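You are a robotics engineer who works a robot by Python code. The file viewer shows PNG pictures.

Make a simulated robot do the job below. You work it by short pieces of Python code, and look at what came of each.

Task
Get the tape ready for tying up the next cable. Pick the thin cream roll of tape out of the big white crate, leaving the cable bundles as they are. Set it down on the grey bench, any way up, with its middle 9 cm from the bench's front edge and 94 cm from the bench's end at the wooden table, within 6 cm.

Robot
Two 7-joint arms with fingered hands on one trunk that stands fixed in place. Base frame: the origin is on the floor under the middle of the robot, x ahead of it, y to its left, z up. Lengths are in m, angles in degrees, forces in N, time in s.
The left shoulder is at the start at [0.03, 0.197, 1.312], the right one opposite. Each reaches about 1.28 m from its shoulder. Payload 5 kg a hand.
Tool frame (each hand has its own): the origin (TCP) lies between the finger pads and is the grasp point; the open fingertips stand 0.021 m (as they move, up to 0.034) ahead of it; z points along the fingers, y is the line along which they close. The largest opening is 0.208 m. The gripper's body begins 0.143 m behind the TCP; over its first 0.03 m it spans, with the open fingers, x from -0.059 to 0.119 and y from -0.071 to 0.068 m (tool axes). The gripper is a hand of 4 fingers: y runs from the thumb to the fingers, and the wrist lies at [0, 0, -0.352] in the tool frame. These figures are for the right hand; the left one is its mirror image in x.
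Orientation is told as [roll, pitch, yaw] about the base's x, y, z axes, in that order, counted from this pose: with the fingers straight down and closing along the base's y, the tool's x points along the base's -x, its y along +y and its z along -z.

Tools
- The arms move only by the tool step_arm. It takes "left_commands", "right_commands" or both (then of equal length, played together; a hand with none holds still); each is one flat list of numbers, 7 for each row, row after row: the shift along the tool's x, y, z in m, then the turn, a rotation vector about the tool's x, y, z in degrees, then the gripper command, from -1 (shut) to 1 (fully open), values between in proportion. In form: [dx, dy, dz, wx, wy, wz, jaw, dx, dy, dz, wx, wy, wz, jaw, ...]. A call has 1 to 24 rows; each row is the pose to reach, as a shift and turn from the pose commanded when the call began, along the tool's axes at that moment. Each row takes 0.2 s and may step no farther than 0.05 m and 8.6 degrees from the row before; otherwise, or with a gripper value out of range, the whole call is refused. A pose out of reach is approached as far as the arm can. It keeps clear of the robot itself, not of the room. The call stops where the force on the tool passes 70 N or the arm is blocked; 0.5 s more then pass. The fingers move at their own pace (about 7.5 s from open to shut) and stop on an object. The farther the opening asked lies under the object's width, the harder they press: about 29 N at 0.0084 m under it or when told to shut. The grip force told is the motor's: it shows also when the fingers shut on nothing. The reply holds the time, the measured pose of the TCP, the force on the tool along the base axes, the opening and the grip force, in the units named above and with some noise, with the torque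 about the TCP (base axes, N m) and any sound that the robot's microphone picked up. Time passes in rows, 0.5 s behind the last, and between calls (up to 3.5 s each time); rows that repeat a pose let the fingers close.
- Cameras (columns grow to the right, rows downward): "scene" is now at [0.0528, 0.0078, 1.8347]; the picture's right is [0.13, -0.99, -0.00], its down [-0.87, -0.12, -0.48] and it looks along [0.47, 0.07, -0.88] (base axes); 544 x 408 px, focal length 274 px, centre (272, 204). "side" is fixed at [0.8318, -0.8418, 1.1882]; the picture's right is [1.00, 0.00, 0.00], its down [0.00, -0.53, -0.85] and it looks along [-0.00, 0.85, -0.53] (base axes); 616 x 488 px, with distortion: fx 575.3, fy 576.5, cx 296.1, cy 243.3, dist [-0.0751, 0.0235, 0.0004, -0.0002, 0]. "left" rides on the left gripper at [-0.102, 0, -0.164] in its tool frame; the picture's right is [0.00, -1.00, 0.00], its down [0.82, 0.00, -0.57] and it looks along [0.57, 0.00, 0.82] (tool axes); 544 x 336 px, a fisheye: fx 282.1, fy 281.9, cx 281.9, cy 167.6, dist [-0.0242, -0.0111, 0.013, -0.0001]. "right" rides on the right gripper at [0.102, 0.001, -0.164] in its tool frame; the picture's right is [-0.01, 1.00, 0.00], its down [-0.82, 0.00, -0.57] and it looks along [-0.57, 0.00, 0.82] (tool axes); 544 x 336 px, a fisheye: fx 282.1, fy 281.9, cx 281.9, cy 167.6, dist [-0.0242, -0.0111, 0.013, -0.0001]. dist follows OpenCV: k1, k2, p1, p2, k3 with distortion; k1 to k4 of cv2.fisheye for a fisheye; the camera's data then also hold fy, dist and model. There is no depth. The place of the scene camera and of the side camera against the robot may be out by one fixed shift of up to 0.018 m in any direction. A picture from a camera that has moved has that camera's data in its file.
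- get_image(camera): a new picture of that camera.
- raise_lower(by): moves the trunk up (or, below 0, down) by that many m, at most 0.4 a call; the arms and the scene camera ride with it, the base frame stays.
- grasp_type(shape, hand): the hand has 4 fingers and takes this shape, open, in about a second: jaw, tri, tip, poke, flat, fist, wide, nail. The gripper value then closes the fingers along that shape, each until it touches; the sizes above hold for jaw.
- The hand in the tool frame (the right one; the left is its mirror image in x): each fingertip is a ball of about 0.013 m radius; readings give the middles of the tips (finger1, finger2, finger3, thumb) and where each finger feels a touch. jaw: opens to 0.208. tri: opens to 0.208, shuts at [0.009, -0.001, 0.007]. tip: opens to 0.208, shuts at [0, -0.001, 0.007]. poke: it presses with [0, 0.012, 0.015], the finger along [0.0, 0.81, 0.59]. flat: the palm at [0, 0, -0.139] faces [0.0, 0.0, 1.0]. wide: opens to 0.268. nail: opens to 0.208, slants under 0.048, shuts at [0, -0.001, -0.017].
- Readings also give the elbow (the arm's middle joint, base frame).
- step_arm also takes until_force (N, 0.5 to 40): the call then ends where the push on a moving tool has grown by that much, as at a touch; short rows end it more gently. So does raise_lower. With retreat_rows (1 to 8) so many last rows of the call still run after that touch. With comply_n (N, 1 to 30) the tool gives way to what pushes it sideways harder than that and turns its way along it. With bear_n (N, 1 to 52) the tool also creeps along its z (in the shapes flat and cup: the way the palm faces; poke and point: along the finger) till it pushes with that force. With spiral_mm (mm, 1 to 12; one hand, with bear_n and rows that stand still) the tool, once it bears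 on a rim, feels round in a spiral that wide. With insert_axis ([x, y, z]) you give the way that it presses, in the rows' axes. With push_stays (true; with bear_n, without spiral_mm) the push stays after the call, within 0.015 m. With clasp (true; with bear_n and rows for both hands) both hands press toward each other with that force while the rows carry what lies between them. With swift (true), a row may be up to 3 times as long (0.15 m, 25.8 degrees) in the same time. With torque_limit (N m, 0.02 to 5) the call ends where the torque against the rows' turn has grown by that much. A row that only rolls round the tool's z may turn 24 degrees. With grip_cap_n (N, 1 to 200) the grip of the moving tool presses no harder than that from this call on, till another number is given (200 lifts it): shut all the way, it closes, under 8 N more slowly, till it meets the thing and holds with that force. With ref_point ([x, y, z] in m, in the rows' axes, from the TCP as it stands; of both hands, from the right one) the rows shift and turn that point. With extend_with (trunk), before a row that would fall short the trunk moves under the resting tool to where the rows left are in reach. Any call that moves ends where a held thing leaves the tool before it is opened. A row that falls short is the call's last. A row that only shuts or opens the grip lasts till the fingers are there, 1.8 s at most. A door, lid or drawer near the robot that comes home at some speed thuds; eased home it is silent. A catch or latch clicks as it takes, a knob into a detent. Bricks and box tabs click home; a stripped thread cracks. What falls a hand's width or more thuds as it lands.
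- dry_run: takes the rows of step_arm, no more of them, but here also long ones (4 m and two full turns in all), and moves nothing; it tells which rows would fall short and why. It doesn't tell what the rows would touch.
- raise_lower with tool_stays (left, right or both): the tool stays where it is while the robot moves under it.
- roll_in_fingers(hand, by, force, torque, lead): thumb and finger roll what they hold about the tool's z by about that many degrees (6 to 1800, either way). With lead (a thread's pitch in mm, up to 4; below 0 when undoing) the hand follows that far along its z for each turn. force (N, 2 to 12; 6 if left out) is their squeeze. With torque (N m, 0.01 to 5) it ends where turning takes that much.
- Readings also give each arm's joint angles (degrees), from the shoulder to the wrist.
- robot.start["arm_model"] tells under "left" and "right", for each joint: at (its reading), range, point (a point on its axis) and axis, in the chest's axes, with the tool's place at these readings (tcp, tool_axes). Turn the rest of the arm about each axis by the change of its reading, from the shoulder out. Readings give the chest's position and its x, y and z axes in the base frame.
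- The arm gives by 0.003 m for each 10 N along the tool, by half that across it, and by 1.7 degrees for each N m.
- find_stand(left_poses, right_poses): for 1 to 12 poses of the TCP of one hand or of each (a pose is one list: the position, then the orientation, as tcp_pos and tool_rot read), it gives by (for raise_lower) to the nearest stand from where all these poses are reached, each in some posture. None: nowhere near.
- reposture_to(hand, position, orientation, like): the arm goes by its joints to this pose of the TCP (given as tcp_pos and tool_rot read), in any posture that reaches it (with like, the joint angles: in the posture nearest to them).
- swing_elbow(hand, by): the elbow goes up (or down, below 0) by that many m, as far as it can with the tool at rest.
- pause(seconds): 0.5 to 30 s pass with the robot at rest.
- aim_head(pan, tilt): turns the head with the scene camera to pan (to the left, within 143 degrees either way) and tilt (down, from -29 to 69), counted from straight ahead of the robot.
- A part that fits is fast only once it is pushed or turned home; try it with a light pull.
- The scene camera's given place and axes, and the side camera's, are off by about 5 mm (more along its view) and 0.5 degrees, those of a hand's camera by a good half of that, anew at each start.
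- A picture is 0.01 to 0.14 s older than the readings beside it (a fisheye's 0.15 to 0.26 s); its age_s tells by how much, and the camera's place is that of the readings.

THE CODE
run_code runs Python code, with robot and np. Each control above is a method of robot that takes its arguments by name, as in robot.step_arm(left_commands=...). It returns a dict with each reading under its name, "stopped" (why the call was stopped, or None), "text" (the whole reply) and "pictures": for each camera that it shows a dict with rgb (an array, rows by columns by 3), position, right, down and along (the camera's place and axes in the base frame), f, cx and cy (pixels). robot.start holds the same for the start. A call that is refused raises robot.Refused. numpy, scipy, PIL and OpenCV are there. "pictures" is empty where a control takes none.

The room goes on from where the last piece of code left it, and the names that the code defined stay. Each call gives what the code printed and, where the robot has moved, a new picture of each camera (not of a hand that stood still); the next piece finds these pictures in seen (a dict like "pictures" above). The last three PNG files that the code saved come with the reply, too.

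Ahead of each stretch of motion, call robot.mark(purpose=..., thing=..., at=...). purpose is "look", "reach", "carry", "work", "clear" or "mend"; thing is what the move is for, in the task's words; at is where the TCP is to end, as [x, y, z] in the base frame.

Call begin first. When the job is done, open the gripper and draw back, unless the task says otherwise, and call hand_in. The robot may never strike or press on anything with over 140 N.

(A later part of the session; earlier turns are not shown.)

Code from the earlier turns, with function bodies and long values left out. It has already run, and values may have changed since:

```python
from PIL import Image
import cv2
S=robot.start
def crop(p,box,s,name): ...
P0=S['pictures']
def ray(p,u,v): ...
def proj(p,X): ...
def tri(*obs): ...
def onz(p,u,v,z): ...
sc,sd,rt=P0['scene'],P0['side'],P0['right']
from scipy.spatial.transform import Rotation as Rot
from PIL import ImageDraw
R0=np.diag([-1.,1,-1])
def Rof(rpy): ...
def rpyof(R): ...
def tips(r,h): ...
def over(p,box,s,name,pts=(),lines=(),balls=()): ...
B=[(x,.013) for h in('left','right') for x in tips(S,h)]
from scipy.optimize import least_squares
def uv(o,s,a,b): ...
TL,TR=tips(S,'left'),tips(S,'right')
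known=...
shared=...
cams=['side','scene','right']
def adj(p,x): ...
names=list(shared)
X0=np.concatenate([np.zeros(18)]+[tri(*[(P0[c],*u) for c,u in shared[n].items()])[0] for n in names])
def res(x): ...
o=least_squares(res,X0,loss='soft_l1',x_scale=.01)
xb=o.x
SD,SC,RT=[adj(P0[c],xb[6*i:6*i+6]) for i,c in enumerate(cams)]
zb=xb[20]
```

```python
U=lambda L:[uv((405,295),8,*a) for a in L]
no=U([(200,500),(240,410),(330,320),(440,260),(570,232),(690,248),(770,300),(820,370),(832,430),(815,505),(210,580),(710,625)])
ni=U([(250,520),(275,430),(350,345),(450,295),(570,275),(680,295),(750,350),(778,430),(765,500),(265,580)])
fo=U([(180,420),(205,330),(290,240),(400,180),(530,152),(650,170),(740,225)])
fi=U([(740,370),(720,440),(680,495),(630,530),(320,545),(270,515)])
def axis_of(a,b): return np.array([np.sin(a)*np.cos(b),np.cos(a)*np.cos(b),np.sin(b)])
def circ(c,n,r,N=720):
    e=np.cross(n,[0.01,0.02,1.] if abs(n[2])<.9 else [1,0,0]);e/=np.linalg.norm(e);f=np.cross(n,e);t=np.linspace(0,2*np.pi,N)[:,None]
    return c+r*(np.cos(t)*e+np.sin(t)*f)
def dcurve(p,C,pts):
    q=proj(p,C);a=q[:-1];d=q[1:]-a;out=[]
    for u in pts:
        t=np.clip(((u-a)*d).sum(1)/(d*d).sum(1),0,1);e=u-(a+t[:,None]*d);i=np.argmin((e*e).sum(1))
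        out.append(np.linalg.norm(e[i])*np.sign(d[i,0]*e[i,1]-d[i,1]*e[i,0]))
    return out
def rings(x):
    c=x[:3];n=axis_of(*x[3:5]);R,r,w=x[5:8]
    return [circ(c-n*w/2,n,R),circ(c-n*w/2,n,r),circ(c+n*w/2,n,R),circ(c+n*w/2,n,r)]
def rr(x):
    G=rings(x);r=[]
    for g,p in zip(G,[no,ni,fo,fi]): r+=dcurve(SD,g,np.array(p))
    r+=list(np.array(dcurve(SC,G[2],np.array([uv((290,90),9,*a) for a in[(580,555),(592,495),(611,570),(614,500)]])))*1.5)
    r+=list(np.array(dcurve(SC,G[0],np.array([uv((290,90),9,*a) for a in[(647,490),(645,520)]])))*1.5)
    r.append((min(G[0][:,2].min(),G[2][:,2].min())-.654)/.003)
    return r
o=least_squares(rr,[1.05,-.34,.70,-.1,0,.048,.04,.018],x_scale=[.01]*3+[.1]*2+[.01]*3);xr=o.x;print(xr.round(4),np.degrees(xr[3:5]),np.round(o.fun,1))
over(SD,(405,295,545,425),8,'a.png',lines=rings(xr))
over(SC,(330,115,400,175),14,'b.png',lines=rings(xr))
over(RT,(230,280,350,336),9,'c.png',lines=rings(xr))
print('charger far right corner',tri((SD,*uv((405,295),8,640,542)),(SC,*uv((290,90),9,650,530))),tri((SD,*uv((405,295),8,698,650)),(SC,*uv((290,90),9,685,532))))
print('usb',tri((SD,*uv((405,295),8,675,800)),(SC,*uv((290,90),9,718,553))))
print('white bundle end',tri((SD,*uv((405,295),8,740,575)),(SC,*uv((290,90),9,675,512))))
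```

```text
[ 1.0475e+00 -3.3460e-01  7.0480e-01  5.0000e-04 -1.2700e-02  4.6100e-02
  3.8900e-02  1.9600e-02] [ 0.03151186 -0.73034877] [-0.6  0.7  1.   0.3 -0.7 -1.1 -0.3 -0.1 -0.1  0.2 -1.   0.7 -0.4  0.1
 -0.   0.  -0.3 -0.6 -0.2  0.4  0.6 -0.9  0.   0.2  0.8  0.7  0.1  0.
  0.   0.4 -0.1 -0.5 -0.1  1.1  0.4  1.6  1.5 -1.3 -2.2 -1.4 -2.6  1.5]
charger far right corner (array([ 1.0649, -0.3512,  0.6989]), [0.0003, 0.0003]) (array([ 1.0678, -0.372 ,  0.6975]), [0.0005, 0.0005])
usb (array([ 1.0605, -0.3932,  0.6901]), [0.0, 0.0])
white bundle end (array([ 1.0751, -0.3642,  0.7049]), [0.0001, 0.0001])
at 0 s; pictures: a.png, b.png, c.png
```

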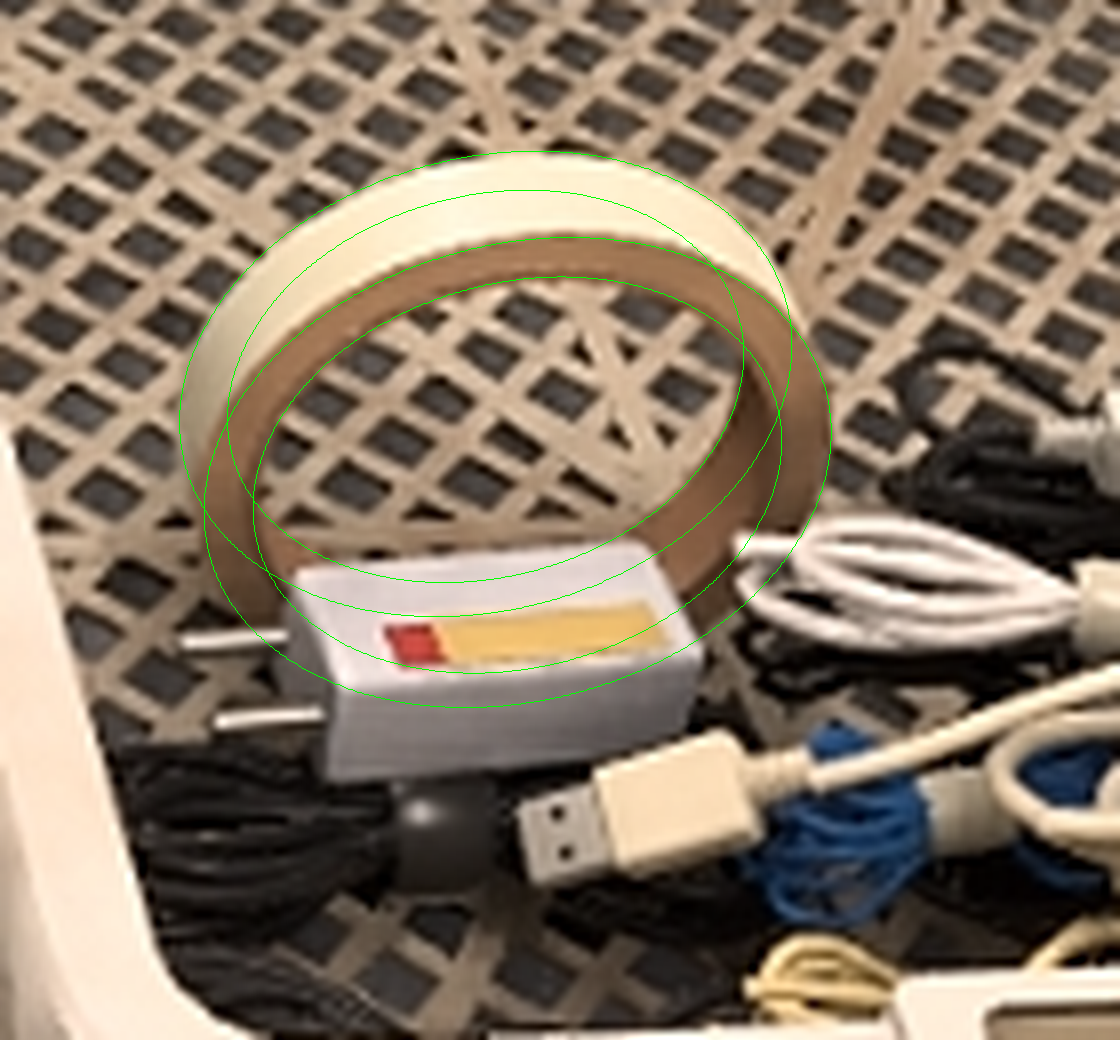

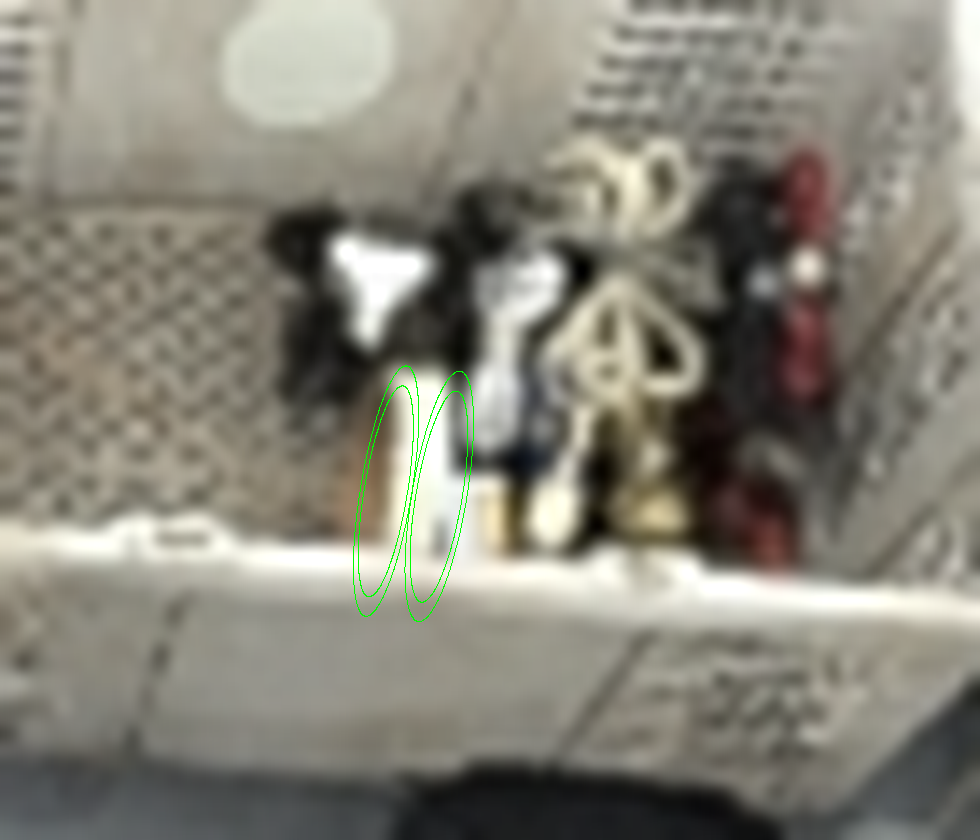

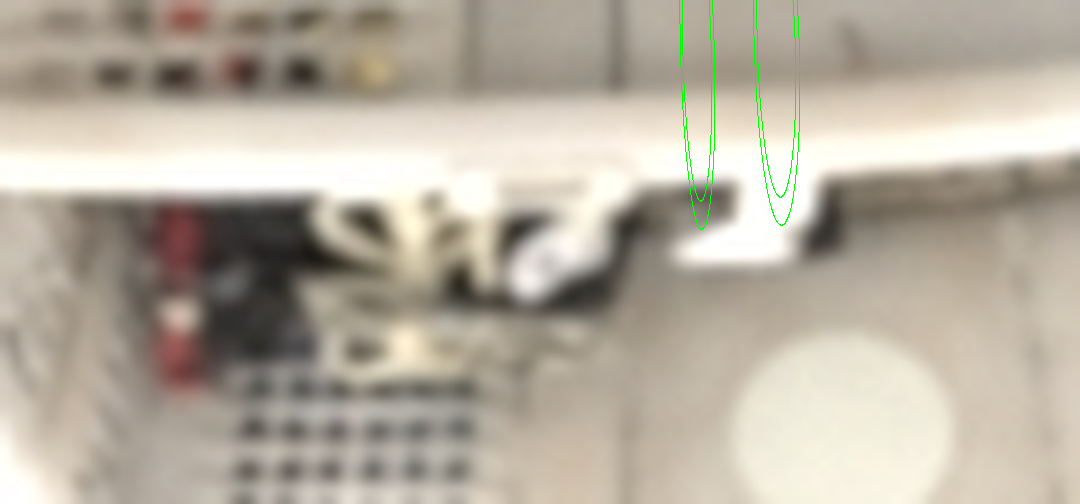

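```python
for a in [(85,75),(115,200),(150,320),(200,500),(245,650),(300,850),(330,970)]:
    print('rim inner',onz(SD,*uv((340,170),4,*a),.796))
for a in [(50,85),(110,320),(195,650),(280,970)]:
    print('rim outer',onz(SD,*uv((340,170),4,*a),.796))
print('tab',onz(SD,*uv((340,170),4,258,630),.797),onz(SD,*uv((340,170),4,157,295),.797))
def rows_to(p0,Ra,poses,jaws):
    out=[]
    for (p,R),j in zip(poses,jaws):
        out+=list(Ra.T@(np.array(p)-p0))+list(Rot.from_matrix(Ra.T@R).as_rotvec(degrees=True))+[j]
    return [float(a) for a in out]
p0=np.array(S['right_tcp_pos']);Ra=Rof(S['right_tool_rot'])
for th in (20,24,27,30,33):
    R=Rof([0,-th,0])
    r=robot.dry_run(right_commands=rows_to(p0,Ra,[([1.0,-.331,.85],R),([1.058,-.331,.746],R)],[0,0]))
    print(th,R[:,2].round(2),r['text'])
    print('   ',robot.find_stand(right_poses=[[1.058,-.331,.746,0,-th,0]])['text'])
```

```text
rim inner [ 0.9364 -0.0935  0.796 ]
rim inner [ 0.9381 -0.1847  0.796 ]
rim inner [ 0.9413 -0.2576  0.796 ]
rim inner [ 0.9447 -0.3473  0.796 ]
rim inner [ 0.948  -0.4086  0.796 ]
rim inner [ 0.9505 -0.4764  0.796 ]
rim inner [ 0.9512 -0.5111  0.796 ]
rim outer [ 0.923  -0.1016  0.796 ]
rim outer [ 0.9292 -0.2577  0.796 ]
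rim outer [ 0.9355 -0.4086  0.796 ]
rim outer [ 0.9405 -0.511   0.796 ]
tab [ 0.9521 -0.4022  0.797 ] [ 0.9449 -0.245   0.797 ]
20 [ 0.34  0.   -0.94] right hand would fall short: row 2 (row 2: the arm is stretched; short by 0.028 m and 0.0 degrees; the last pose is in reach with the trunk moved by -0.1 m; with extend_with the robot looks for a place from which the rows are in reach)
right fingertips at the last pose, as now bent (base frame): [[1.024, -0.213, 0.728], [1.059, -0.213, 0.74], [1.094, -0.213, 0.753], [1.058, -0.448, 0.744]]
    by: None
24 [ 0.41  0.   -0.91] every row is in reach
right fingertips at the last pose, as now bent (base frame): [[1.026, -0.213, 0.726], [1.06, -0.213, 0.741], [1.093, -0.213, 0.756], [1.058, -0.448, 0.744]]
    by: None
27 [ 0.45  0.   -0.89] every row is in reach
right fingertips at the last pose, as now bent (base frame): [[1.027, -0.213, 0.724], [1.06, -0.213, 0.741], [1.093, -0.213, 0.758], [1.059, -0.448, 0.744]]
    by: None
30 [ 0.5   0.   -0.87] every row is in reach
right fingertips at the last pose, as now bent (base frame): [[1.028, -0.213, 0.723], [1.06, -0.213, 0.741], [1.092, -0.213, 0.76], [1.059, -0.448, 0.744]]
    by: -0.1
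33 [ 0.54  0.   -0.84] every row is in reach
right fingertips at the last pose, as now bent (base frame): [[1.03, -0.213, 0.721], [1.061, -0.213, 0.741], [1.092, -0.213, 0.762], [1.059, -0.448, 0.744]]
    by: -0.1
at 0 s; pictures: scene, side
```

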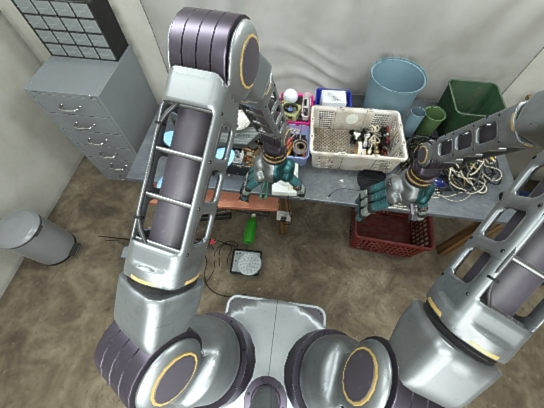

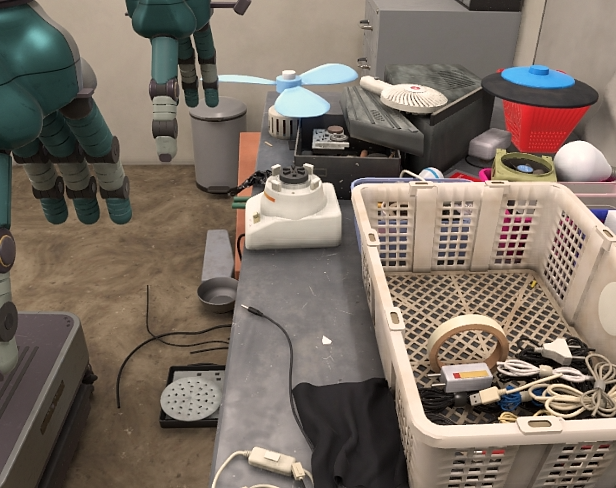

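```python
robot.mark(purpose='reach',thing='thin cream roll of tape',at=[1.052,-0.332,0.748])
r=robot.grasp_type(shape='tip',hand='right');print(r['text'])
```

```text
time_s: 0.9
left_tcp_pos: [0.6481, 0.0673, 0.8454]
left_tool_rot: [0.1, 0.1, 0.0]
left_wrist_force: [0.7, 0.2, -0.4]
left_wrist_torque: [-0.02, 0.02, -0.01]
left_width: 0.2079
left_gripper_force: 0.1
left_shape: jaw
left_fingertips: [[-0.0366, 0.1169, 0.0083], [0.0002, 0.1169, 0.0082], [0.0363, 0.1168, 0.0078], [0.0002, -0.12, 0.0057]]
left_joint angles: [-23.5, 56.5, -20.3, 103.6, -6.7, 25.7, 107.4]
left_elbow: [0.4187, 0.1317, 1.5801]
right_tcp_pos: [0.6075, -0.3965, 0.8679]
right_tool_rot: [0.2, 0.1, 0.0]
right_wrist_force: [-0.6, 0.5, 1.0]
right_wrist_torque: [0.02, 0.06, -0.01]
right_width: 0.2082
right_gripper_force: 0.0
right_shape: tip
right_fingertips: [[0.0371, 0.1614, -0.0184], [0.0005, 0.1165, 0.0093], [-0.0377, 0.1622, -0.0175], [0.0002, -0.1199, 0.0066]]
right_joint angles: [14.5, 40.3, -7.9, 108.0, -29.9, 27.9, -84.2]
right_elbow: [0.3596, -0.3976, 1.5973]
trunk travel left (down, up): [-0.165, 0.325]
chest position: [0.0054, -0.0008, 1.31]
chest axes: [[1.0, 0.0, -0.0042], [0.0, 1.0, 0.0013], [0.0042, -0.0013, 1.0]]
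head pan, tilt: [7.7, 61.1]
at 1 s; pictures: scene, side
```

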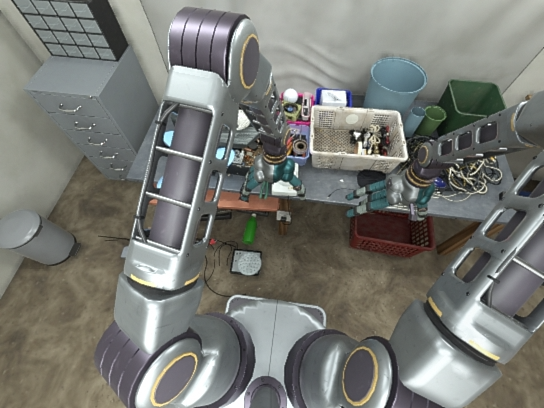

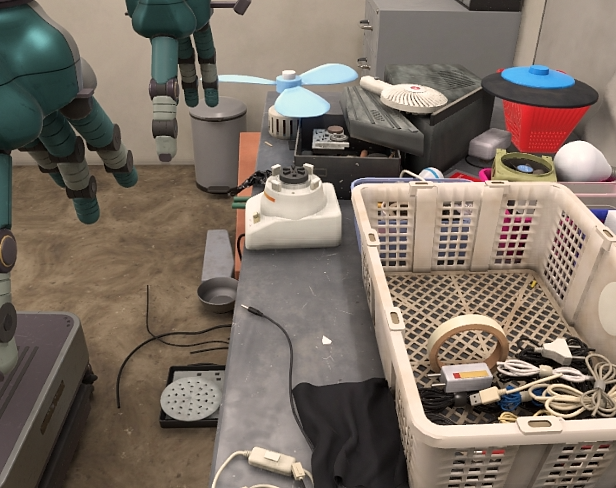

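```python
from scipy.spatial.transform import Slerp
from math import comb
def bez(C,t):
    C=np.array(C,float);n=len(C)-1
    return sum(comb(n,i)*t**i*(1-t)**(n-i)*C[i] for i in range(n+1))
ease=lambda t: np.clip(t,0,1)**2*(3-2*np.clip(t,0,1))
def slerp(A,B,t): return A@Rot.from_rotvec(Rot.from_matrix(A.T@B).as_rotvec()*t).as_matrix()
jaw=lambda w: w/0.104-1
def seg(a,b,r,n=8): return [(np.array(a)+(np.array(b)-np.array(a))*t,r) for t in np.linspace(0,1,n)]
HM=[]
for x in(.037,-.037): HM+=seg([x,.162,-.018],[x,.12,-.08],.017)+seg([x,.12,-.08],[x,.05,-.15],.02)
HM+=seg([0,.117,.008],[0,-.12,.008],.014,14)+seg([0,.04,.008],[0,.05,-.15],.018)+seg([0,-.04,.008],[0,-.05,-.15],.022)
for x in(-.04,.04): HM+=seg([x,-.05,-.163],[x,.05,-.163],.025)
HM+=seg([.06,0,-.164],[.105,0,-.164],.02,4)
RIM=np.array([[x+(-y-.1)*.04,y,.798] for x in(.923,.933,.942) for y in np.arange(-.53,-.07,.005)])
def clear(poses,extra=()):
    H=HM+list(extra);Q=np.array([h[0] for h in H]);rad=np.array([h[1] for h in H])
    return [round(float((np.linalg.norm((p+Q@R.T)[:,None]-RIM,axis=2).min(1)-rad).min()),3) for p,R in poses]
pc=np.array([0.6076,-0.3966,0.8679]);Rc=Rof([0.1,0.1,0])
Rg=Rof([0,-28,0]);pre=np.array([1.040,-.332,.790])
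N=24
poses=[(bez([pc,[.78,-.37,.885],[1.0,-.332,.925],pre],ease((i+1)/N)),slerp(Rc,Rg,ease((i+1)/N/.85))) for i in range(N)]
cl=clear(poses);print(cl,clear([(np.array([1.052,-.332,.748]),Rg)]))
rows=rows_to(pc,Rc,poses,[jaw(.055)]*N)
d=robot.dry_run(right_commands=rows);print(d['text'])
def show(r):
    print('\n'.join(l for l in r['text'].split('\n') if not l.startswith(('left_','chest axes','head'))))
if min(cl)>.025 and 'every row' in d['text']:
    r=robot.step_arm(right_commands=rows);show(r);pc,Rc=poses[-1]
```

```text
[0.278, 0.271, 0.26, 0.246, 0.228, 0.208, 0.187, 0.165, 0.144, 0.125, 0.1, 0.078, 0.061, 0.051, 0.045, 0.042, 0.038, 0.031, 0.028, 0.029, 0.028, 0.027, 0.026, 0.025] [0.013]
every row is in reach
right fingertips at the last pose, as now bent (base frame): [[0.997, -0.168, 0.791], [1.042, -0.214, 0.785], [1.062, -0.168, 0.826], [1.041, -0.45, 0.788]]
at 1 s; pictures: scene, side
```

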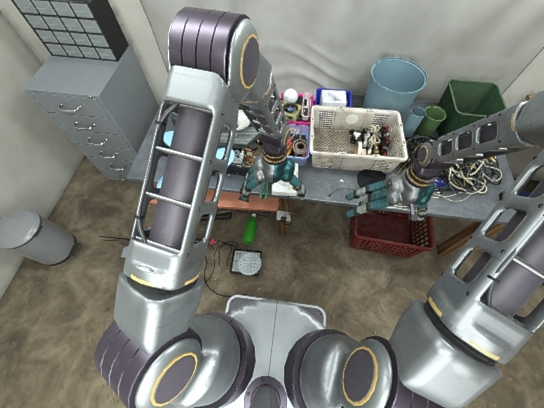

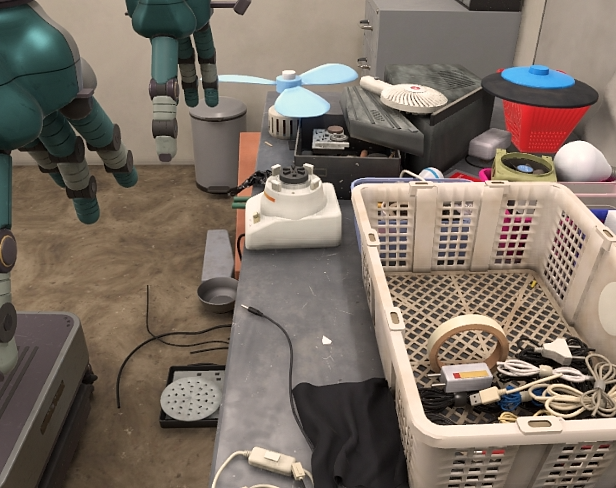

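```python
Rg=Rof([0,-26,0]);pre=np.array([1.044,-.332,.790])
poses=[(bez([pc,[.78,-.37,.885],[1.005,-.332,.925],pre],ease((i+1)/N)),slerp(Rc,Rg,ease((i+1)/N/.85))) for i in range(N)]
cl=clear(poses);print(cl,clear([(np.array([1.052,-.332,.748]),Rg)]))
rows=rows_to(pc,Rc,poses,[jaw(.055)]*N)
d=robot.dry_run(right_commands=rows);print(d['text'])
if min(cl)>.025 and 'every row' in d['text']:
    r=robot.step_arm(right_commands=rows);show(r);pc,Rc=poses[-1]
```

```text
[0.278, 0.271, 0.26, 0.245, 0.228, 0.208, 0.186, 0.164, 0.143, 0.124, 0.098, 0.076, 0.06, 0.051, 0.045, 0.043, 0.04, 0.035, 0.032, 0.033, 0.033, 0.032, 0.031, 0.031] [0.016]
every row is in reach
right fingertips at the last pose, as now bent (base frame): [[1.001, -0.168, 0.793], [1.046, -0.214, 0.785], [1.067, -0.168, 0.825], [1.044, -0.45, 0.788]]
time_s: 6.9
right_tcp_pos: [1.0426, -0.33, 0.7924]
right_tool_rot: [-0.1, -26.0, 0.1]
right_wrist_force: [-0.7, 0.4, 0.7]
right_wrist_torque: [-0.02, 0.04, -0.04]
right_width: 0.0548
right_gripper_force: 0.1
right_shape: tip
right_fingertips: [[0.0371, 0.1635, -0.0201], [0.0008, 0.0402, 0.0088], [-0.0376, 0.1646, -0.0201], [-0.0001, -0.043, 0.0057]]
right_joint angles: [13.6, 77.7, 2.5, 44.7, -28.4, 29.7, -87.2]
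right_elbow: [0.4915, -0.3211, 1.3312]
right joints allow a turn about the tool's z of: [300.0, -90.0]
trunk travel left (down, up): [-0.165, 0.325]
chest position: [0.0078, -0.0008, 1.3111]
at 7 s; pictures: scene, right, side
```

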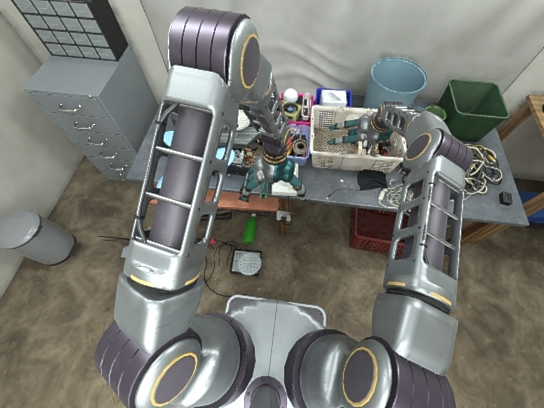

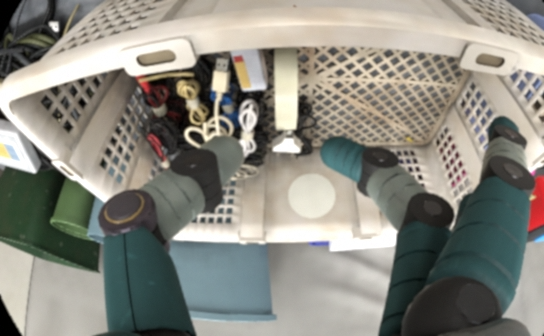

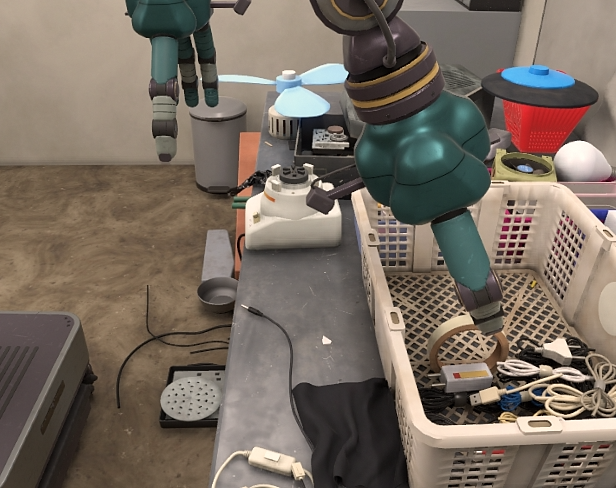

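```python
P1=dict(seen);r1=r
def hadj(p):
    # hand-camera correction carried in the camera's own axes
    A0=np.stack([P0['right'][k] for k in('right','down','along')],1);A=np.stack([p[k] for k in('right','down','along')],1);M=A@A0.T
    return adj(p,np.concatenate([M@xb[12:15],M@xb[15:18]]))
H1=hadj(P1['right']);SD1=adj(P1['side'],xb[:6]);SC1=adj(P1['scene'],xb[6:12])
print(P1['right']['position'],H1['position'])
B=[(x,.013) for x in tips(r,'right')]
over(H1,(170,20,410,220),5,'a.png',lines=rings(xr),balls=B)
over(SD1,(380,190,580,420),5,'b.png',lines=rings(xr),balls=B)
crop(SC1,(440,130,544,250),8,'c.png')
```

```text
[ 0.8773 -0.3303  0.8961] [ 0.87413274 -0.33236669  0.89549597]
at 7 s; pictures: a.png, b.png, c.png
```

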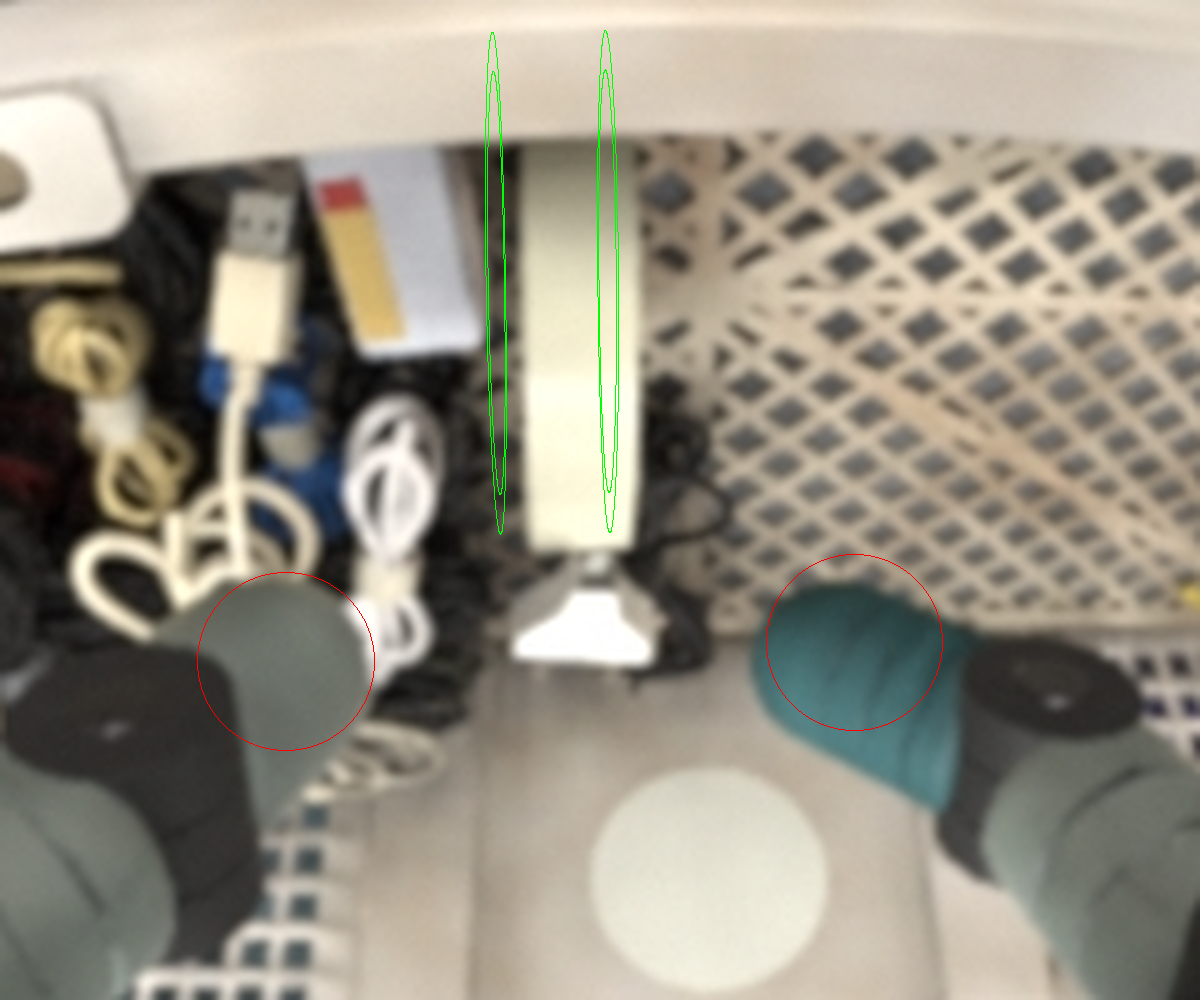

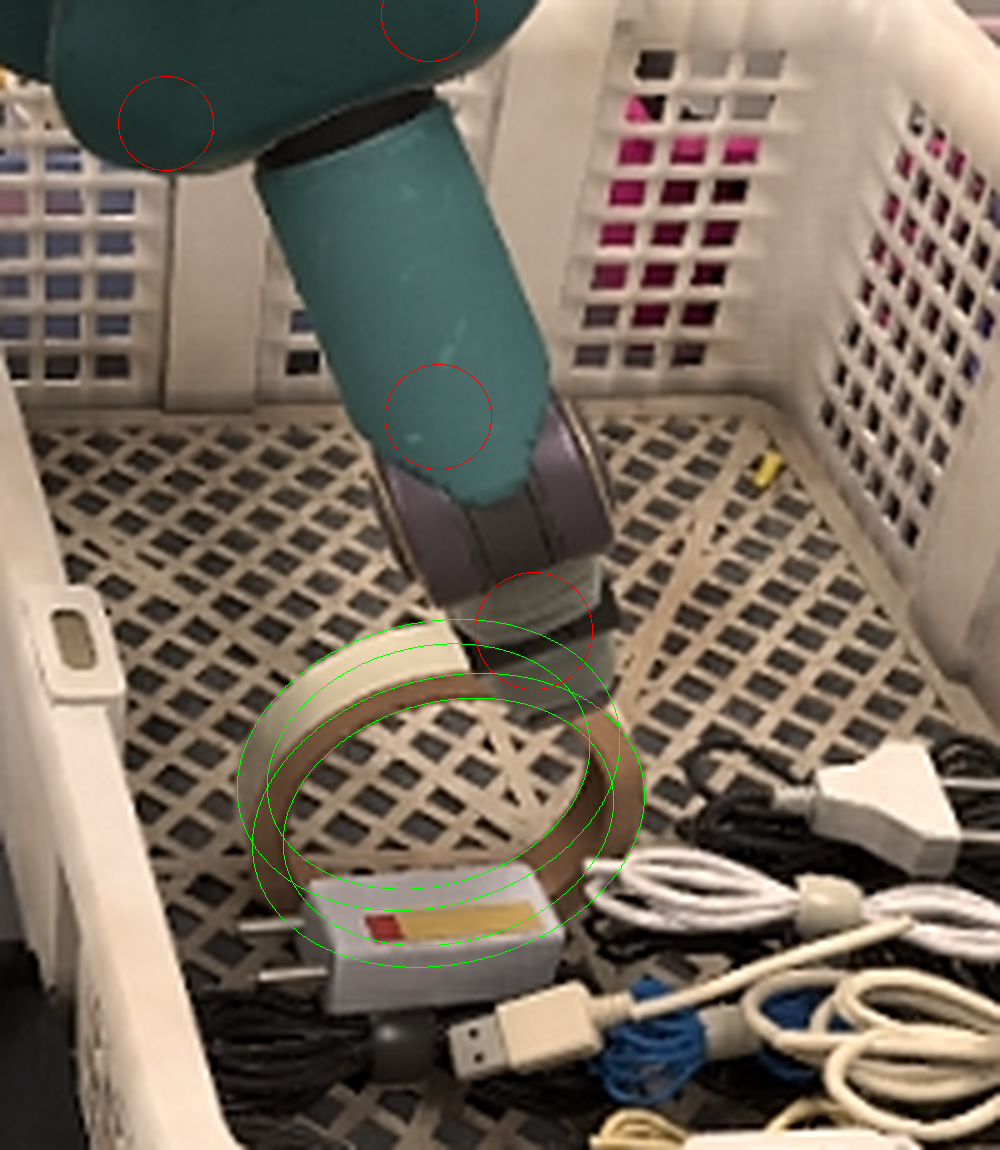

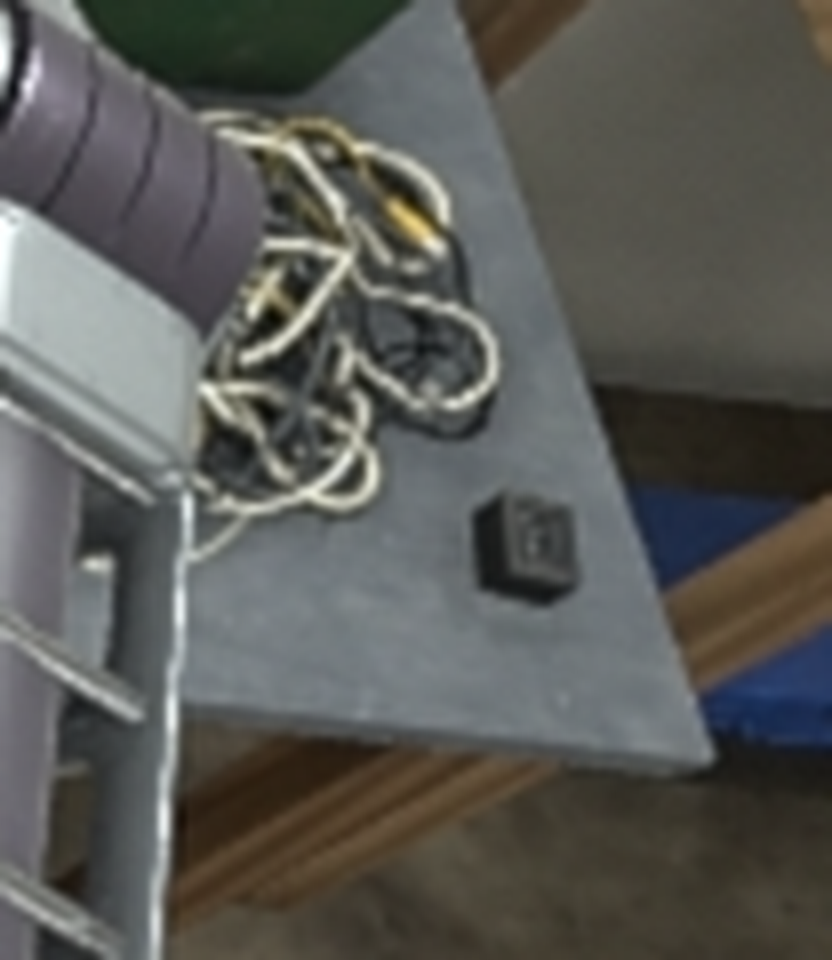

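```python
crop(P1['right'],(0,0,272,260),4,'a.png');crop(P1['right'],(272,0,544,260),4,'b.png')
h=lambda a,b:uv((170,20),5,a,b); s8=lambda a,b:uv((405,295),8,a,b)
sh={k:dict(v) for k,v in shared.items()}
del sh['slotF2']['right'];del sh['slotF1']['right']
sh['slotF2']['h1']=(155.5,58);sh['slotF1']['h1']=(488.5,62)
sh['sticker']['h1']=h(709,879);sh['yellow']['h1']=h(1195,595)
sh['red']={'side':s8(415,645),'h1':h(341,195)}
sh['u1']={'side':s8(557,814),'h1':h(275,226)};sh['u2']={'side':s8(566,852),'h1':h(245,224)}
sh['lab']={'side':s8(665,647),'h1':h(368,340)}
T1=tips(r1,'right')
kn=known+[('h1',T1[1],h(838,670),3),('h1',T1[3],h(285,668),3)]
nm=list(sh)
def camset(x):
    C={c:adj(P0[c],x[6*i:6*i+6]) for i,c in enumerate(cams)}
    p=P1['right'];A0=np.stack([P0['right'][k] for k in('right','down','along')],1);A=np.stack([p[k] for k in('right','down','along')],1);M=A@A0.T
    C['h1']=adj(p,np.concatenate([M@x[12:15],M@x[15:18]])+x[18:24]);return C
C0=camset(np.concatenate([xb[:18],np.zeros(6)]))
X1=np.concatenate([xb[:18],np.zeros(6),xr+[0,.004,-.002,0,0,0,0,0]]+[tri(*[(C0[c],*u) for c,u in sh[n].items()])[0] for n in nm])
def res2(x,v=False):
    C=camset(x);r=[]
    for c,X,u,s in kn:
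        e=(proj(C[c],X)[0]-u);r+=list(e/s)
        if v:print(c,e.round(1),end='; ')
    for j,n in enumerate(nm):
        for c,u in sh[n].items():
            e=proj(C[c],x[32+3*j:35+3*j])[0]-u;r+=list(e/(.5 if c=='scene' else .8))
            if v:print(n,c,e.round(1),end='; ')
    r+=list(x[0:3]/.012)+list(x[3:6]/.007)+list(x[6:9]/.012)+list(x[9:12]/.007)+list(x[12:15]/.003)+list(x[15:18]/.005)+list(x[18:21]/.0007)+list(x[21:24]/.002)
    G=rings(x[24:32])
    for g,p in zip(G,[no,ni,fo,fi]): r+=dcurve(C['side'],g,np.array(p))
    q0,q2=proj(C['h1'],G[0]),proj(C['h1'],G[2]);i0,i2=q0[:,1].argmax(),q2[:,1].argmax()
    k0=np.linalg.norm(G[0]-C['h1']['position'],axis=1).argmin()
    e=[*(q0[i0]-h(529,550)),*(q2[i2]-h(632,550)),q0[k0,0]-h(519,280)[0],q2[k0,0]-h(642,280)[0]]
    if v:print('ring',np.round(e,1))
    r+=list(np.array(e)/.6)
    return np.array(r)
o=least_squares(res2,X1,loss='soft_l1',x_scale=.01,max_nfev=40);x2=o.x;res2(x2,True)
print(x2[:24].reshape(4,6).round(4));xr2=x2[24:32];print(xr2.round(4),np.degrees(xr2[3:5]))
for j,n in enumerate(nm):print(n,x2[32+3*j:35+3*j].round(4))
C=camset(x2);over(C['h1'],(170,20,410,220),5,'c.png',lines=rings(xr2),balls=B)
SC1=adj(P1['scene'],x2[6:12])
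print('bench end',[onz(SC1,*uv((440,130),8,*a),x2[34]) for a in[(716,760),(590,390),(456,5)]],'front',onz(SC1,*uv((440,130),8,200,703),x2[34]))
```

```text
side [-0.3  0.3]; side [-0.5  0.2]; side [-0.6 -3.1]; side [0.7 0.1]; side [0.5 0.5]; side [0.5 0.6]; scene [ 0.5 -0.2]; scene [ 0.2 -0.2]; scene [-0.2 -0.1]; scene [-0.2  0. ]; scene [-0.3  0.3]; right [ 0.8 -0.7]; right [-0.3  0. ]; right [-1.2 -0.9]; right [-3.1  2.9]; h1 [ 2.1 -3.3]; h1 [-1.7  1.1]; fleck side [-0.1 -0. ]; fleck scene [-0.1 -0.1]; fleck right [-0.1 -0. ]; jack side [ 0.2 -0.3]; jack scene [ 0. -0.]; jack right [-0.2 -0.3]; slotF2 side [-0.5  0.2]; slotF2 scene [0.2 0.3]; slotF2 h1 [0.1 0.3]; slotF1 side [0.2 0.1]; slotF1 scene [ 0.2 -0.1]; slotF1 h1 [ 0.1 -0.1]; sticker scene [-0.1  0. ]; sticker right [-0.4  0.8]; sticker h1 [ 0.2 -0.3]; disc side [-0.3  0.2]; disc scene [-0.   0.1]; disc right [0.3 0.8]; plug side [-0.2  0.1]; plug scene [-0.  -0.5]; slotL1 side [ 0.1 -0.1]; slotL1 scene [0.  0.2]; slotL2 side [ 0.1 -0.1]; slotL2 scene [-0.   0.2]; slotR1 side [-0.1  0. ]; slotR1 scene [-0.  -0.2]; slotB1 side [ 0. -0.]; slotB1 scene [-0.   0.1]; yellow side [-0.   0.2]; yellow scene [ 0.1 -0.1]; yellow h1 [0.2 0.1]; switch side [-0.1  0.2]; switch right [0.2 0.3]; clothc side [ 0. -0.]; clothc right [-0. -0.]; red side [-0.3  0.2]; red h1 [0.1 0.2]; u1 side [ 0. -0.]; u1 h1 [-0. -0.]; u2 side [-0.  0.]; u2 h1 [0. 0.]; lab side [ 0. -0.]; lab h1 [-0. -0.]; ring [ 0.1 -0.2 -0.1 -0.3 -0.2 -0. ]
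[[ 0.0132 -0.0033 -0.01   -0.0045 -0.0047  0.0011]
 [ 0.0041 -0.0104 -0.0047 -0.0065 -0.0013 -0.0013]
 [-0.0038 -0.0011 -0.001   0.0008 -0.0049 -0.0034]
 [-0.0002  0.0002 -0.0004  0.      0.0015  0.0009]]
[ 1.0522 -0.3284  0.7015 -0.007   0.0034  0.0473  0.0396  0.0185] [-0.40013873  0.19365062]
fleck [ 0.8847 -0.2572  0.6513]
jack [ 0.7755 -0.1922  0.6535]
slotF2 [ 0.945  -0.3868  0.7989]
slotF1 [ 0.9392 -0.23    0.7986]
sticker [ 1.2403 -0.2905  0.7356]
disc [0.5669 0.2095 0.0248]
plug [ 1.1659 -0.3267  0.7002]
slotL1 [ 1.0291 -0.076   0.7987]
slotL2 [ 1.143  -0.0724  0.8004]
slotR1 [ 1.048  -0.5259  0.8002]
slotB1 [ 1.2498 -0.2159  0.7989]
yellow [ 1.2113 -0.1326  0.6559]
switch [ 0.8195 -0.4517  0.658 ]
clothc [ 0.84   -0.3472  0.6502]
red [ 1.0296 -0.3698  0.6987]
u1 [ 1.0493 -0.3869  0.6824]
u2 [ 1.0492 -0.3931  0.6813]
lab [ 1.0669 -0.3691  0.6978]
bench end [array([ 0.752 , -1.1435,  0.6513]), array([ 1.0177, -1.1449,  0.6513]), array([ 1.3551, -1.1445,  0.6513])] front [ 0.7493 -0.8471  0.6513]
at 7 s; pictures: a.png, b.png, c.png
```

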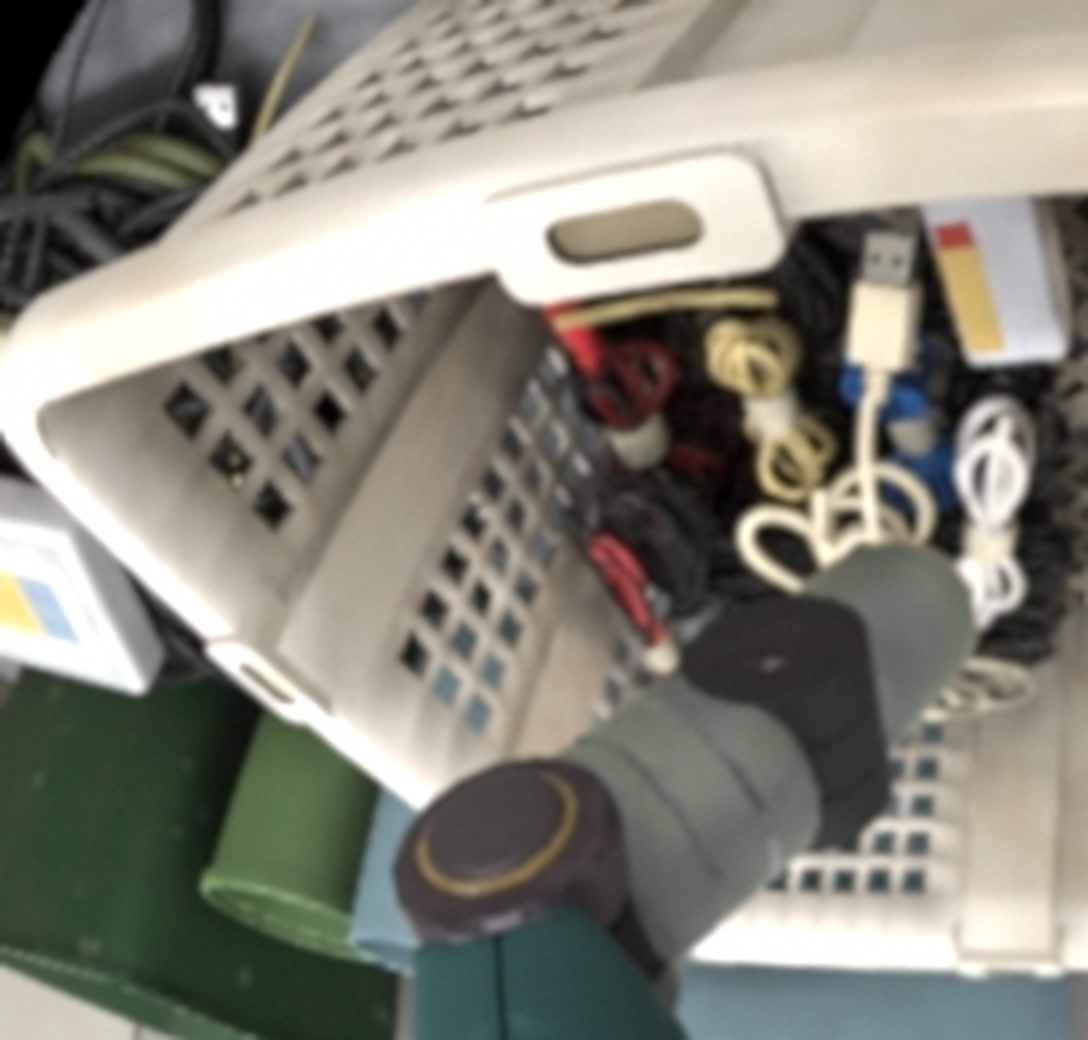

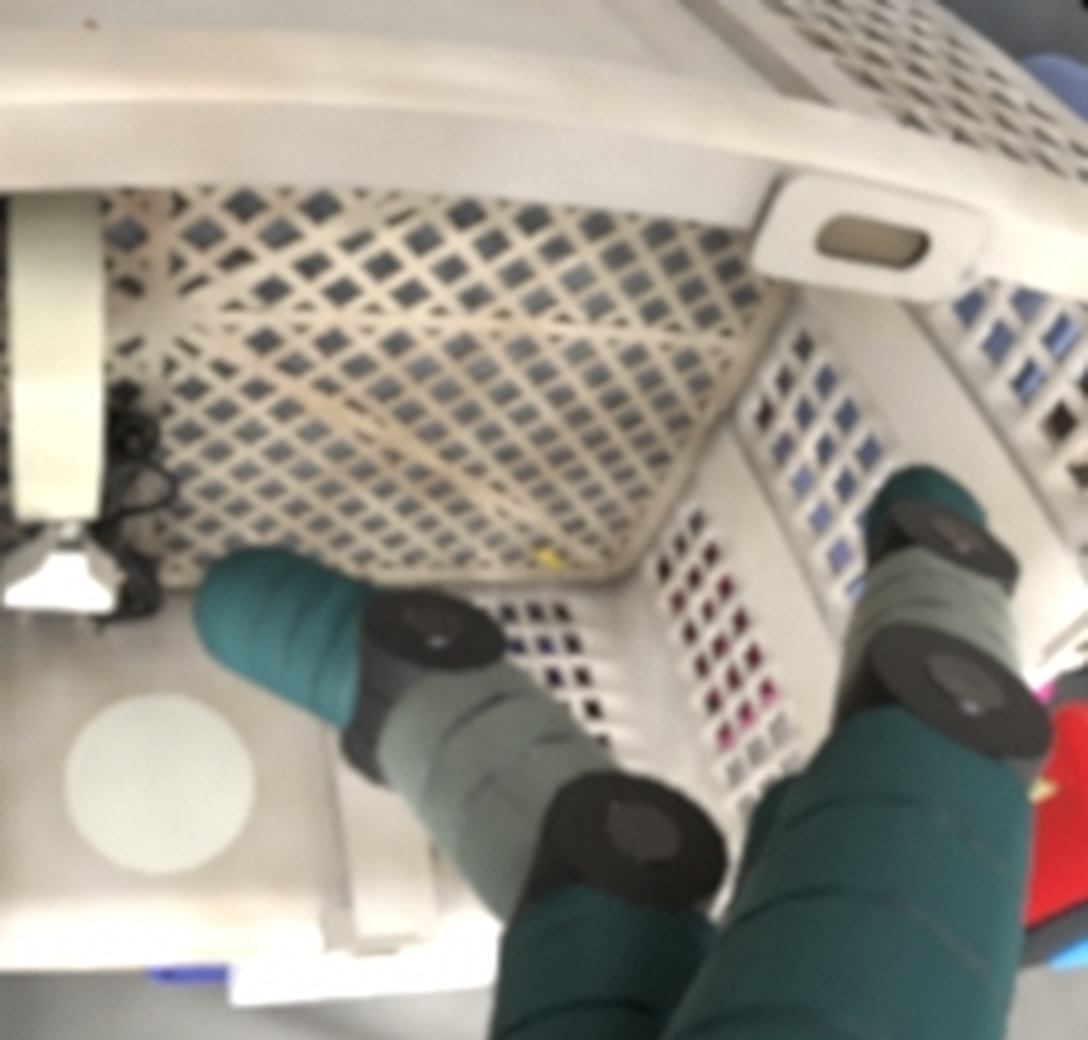

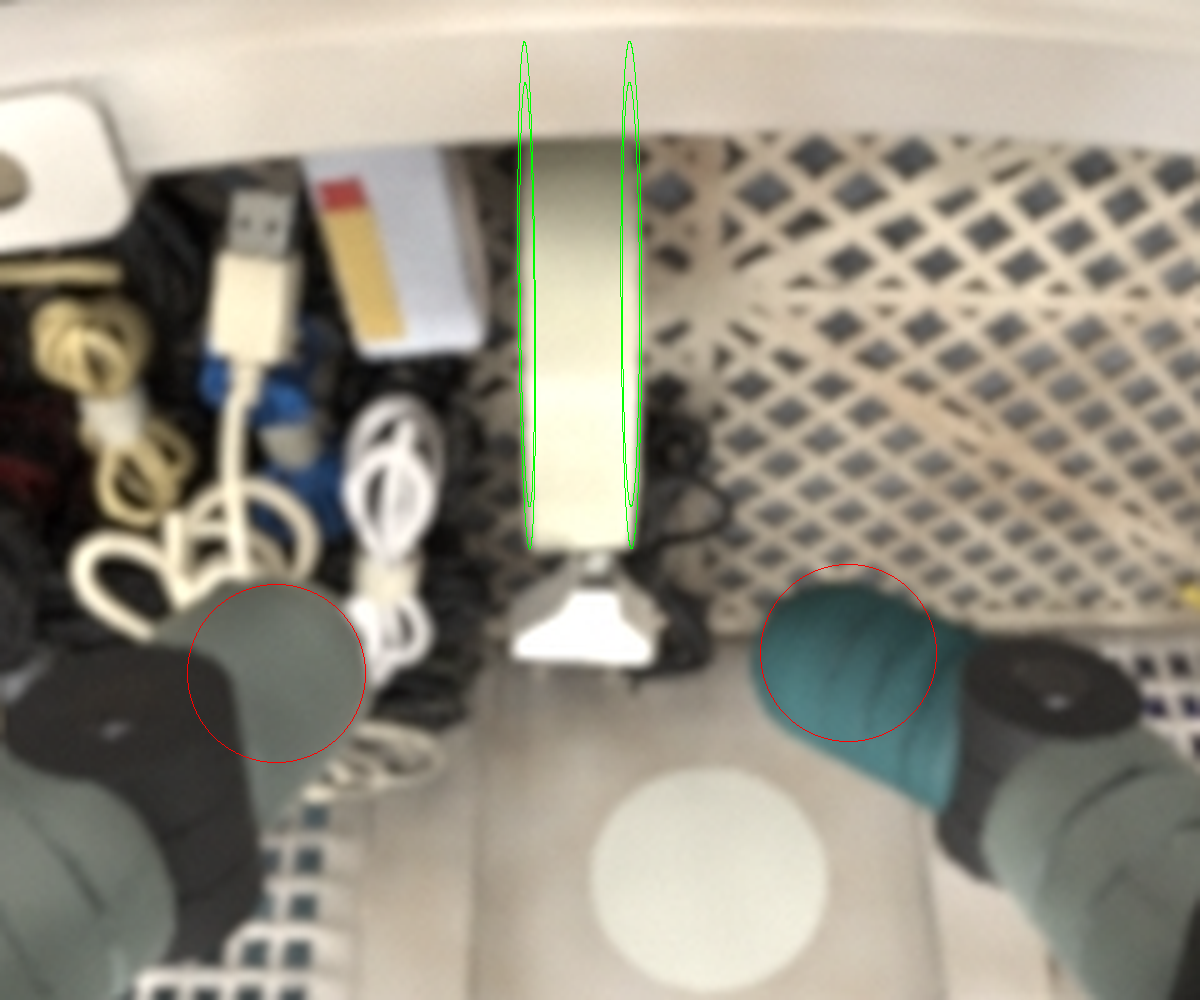

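```python
pinch=np.array([1.053,-.3284,.7445]);goal=pinch-Rg@np.array([0,-.0013,.007])
robot.mark(purpose='reach',thing='thin cream roll of tape',at=[float(a) for a in goal])
pm=np.array(r['right_tcp_pos']);N=7
poses=[(pm+(goal-pm)*ease((i+1)/N),Rg) for i in range(N)]
r=robot.step_arm(right_commands=rows_to(pm,Rg,poses,[jaw(w) for w in np.linspace(.051,.033,N)]),until_force=5);show(r);print(goal)
```

```text
time_s: 9.3
right_tcp_pos: [1.0494, -0.3283, 0.7518]
right_tool_rot: [0.0, -26.0, 0.1]
right_wrist_force: [0.2, -0.3, -0.6]
right_wrist_torque: [-0.03, 0.0, 0.02]
right_width: 0.0343
right_gripper_force: 0.1
right_shape: tip
right_fingertips: [[0.0372, 0.1599, -0.0167], [0.0002, 0.0278, 0.0075], [-0.0371, 0.1633, -0.0187], [-0.0002, -0.0324, 0.0048]]
right_joint angles: [14.4, 84.0, 3.7, 36.4, -28.1, 31.4, -89.4]
right_elbow: [0.4945, -0.3088, 1.2772]
right joints allow a turn about the tool's z of: [290.0, -90.0]
trunk travel left (down, up): [-0.165, 0.325]
chest position: [0.0081, -0.0008, 1.3111]
[ 1.0499314  -0.3271      0.75079156]
at 9 s; pictures: scene, right, side
```

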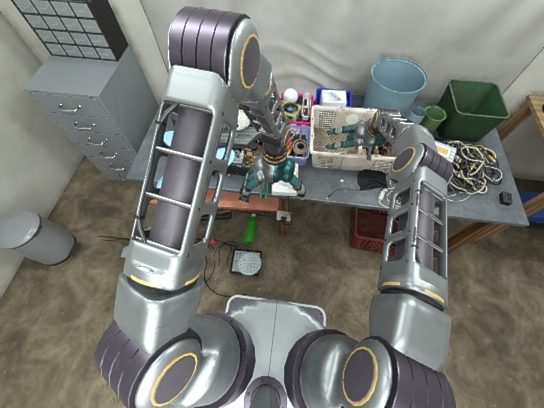

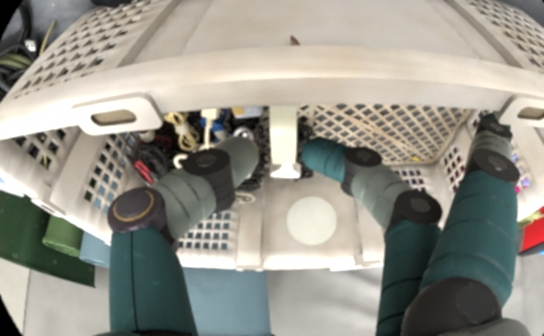

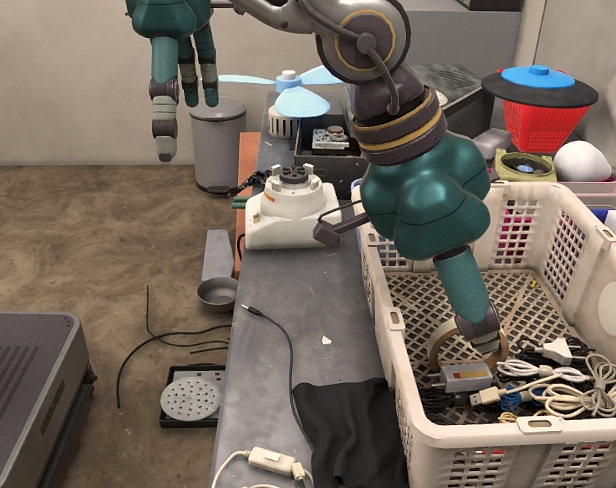

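```python
xb[:18]=x2[:18]
P2=dict(seen);H2=hadj(P2['right']);SD=adj(P0['side'],xb[:6])
B=[(x,.013) for x in tips(r,'right')];print(tips(r,'right').round(4))
over(H2,(200,95,370,205),7,'a.png',lines=rings(xr2),balls=B,pts=[pinch]+[b[0] for b in B])
```

```text
[[ 1.0084 -0.1685  0.7505]
 [ 1.0525 -0.3005  0.745 ]
 [ 1.0743 -0.165   0.7849]
 [ 1.0517 -0.3607  0.7476]]
at 9 s; pictures: a.png
```

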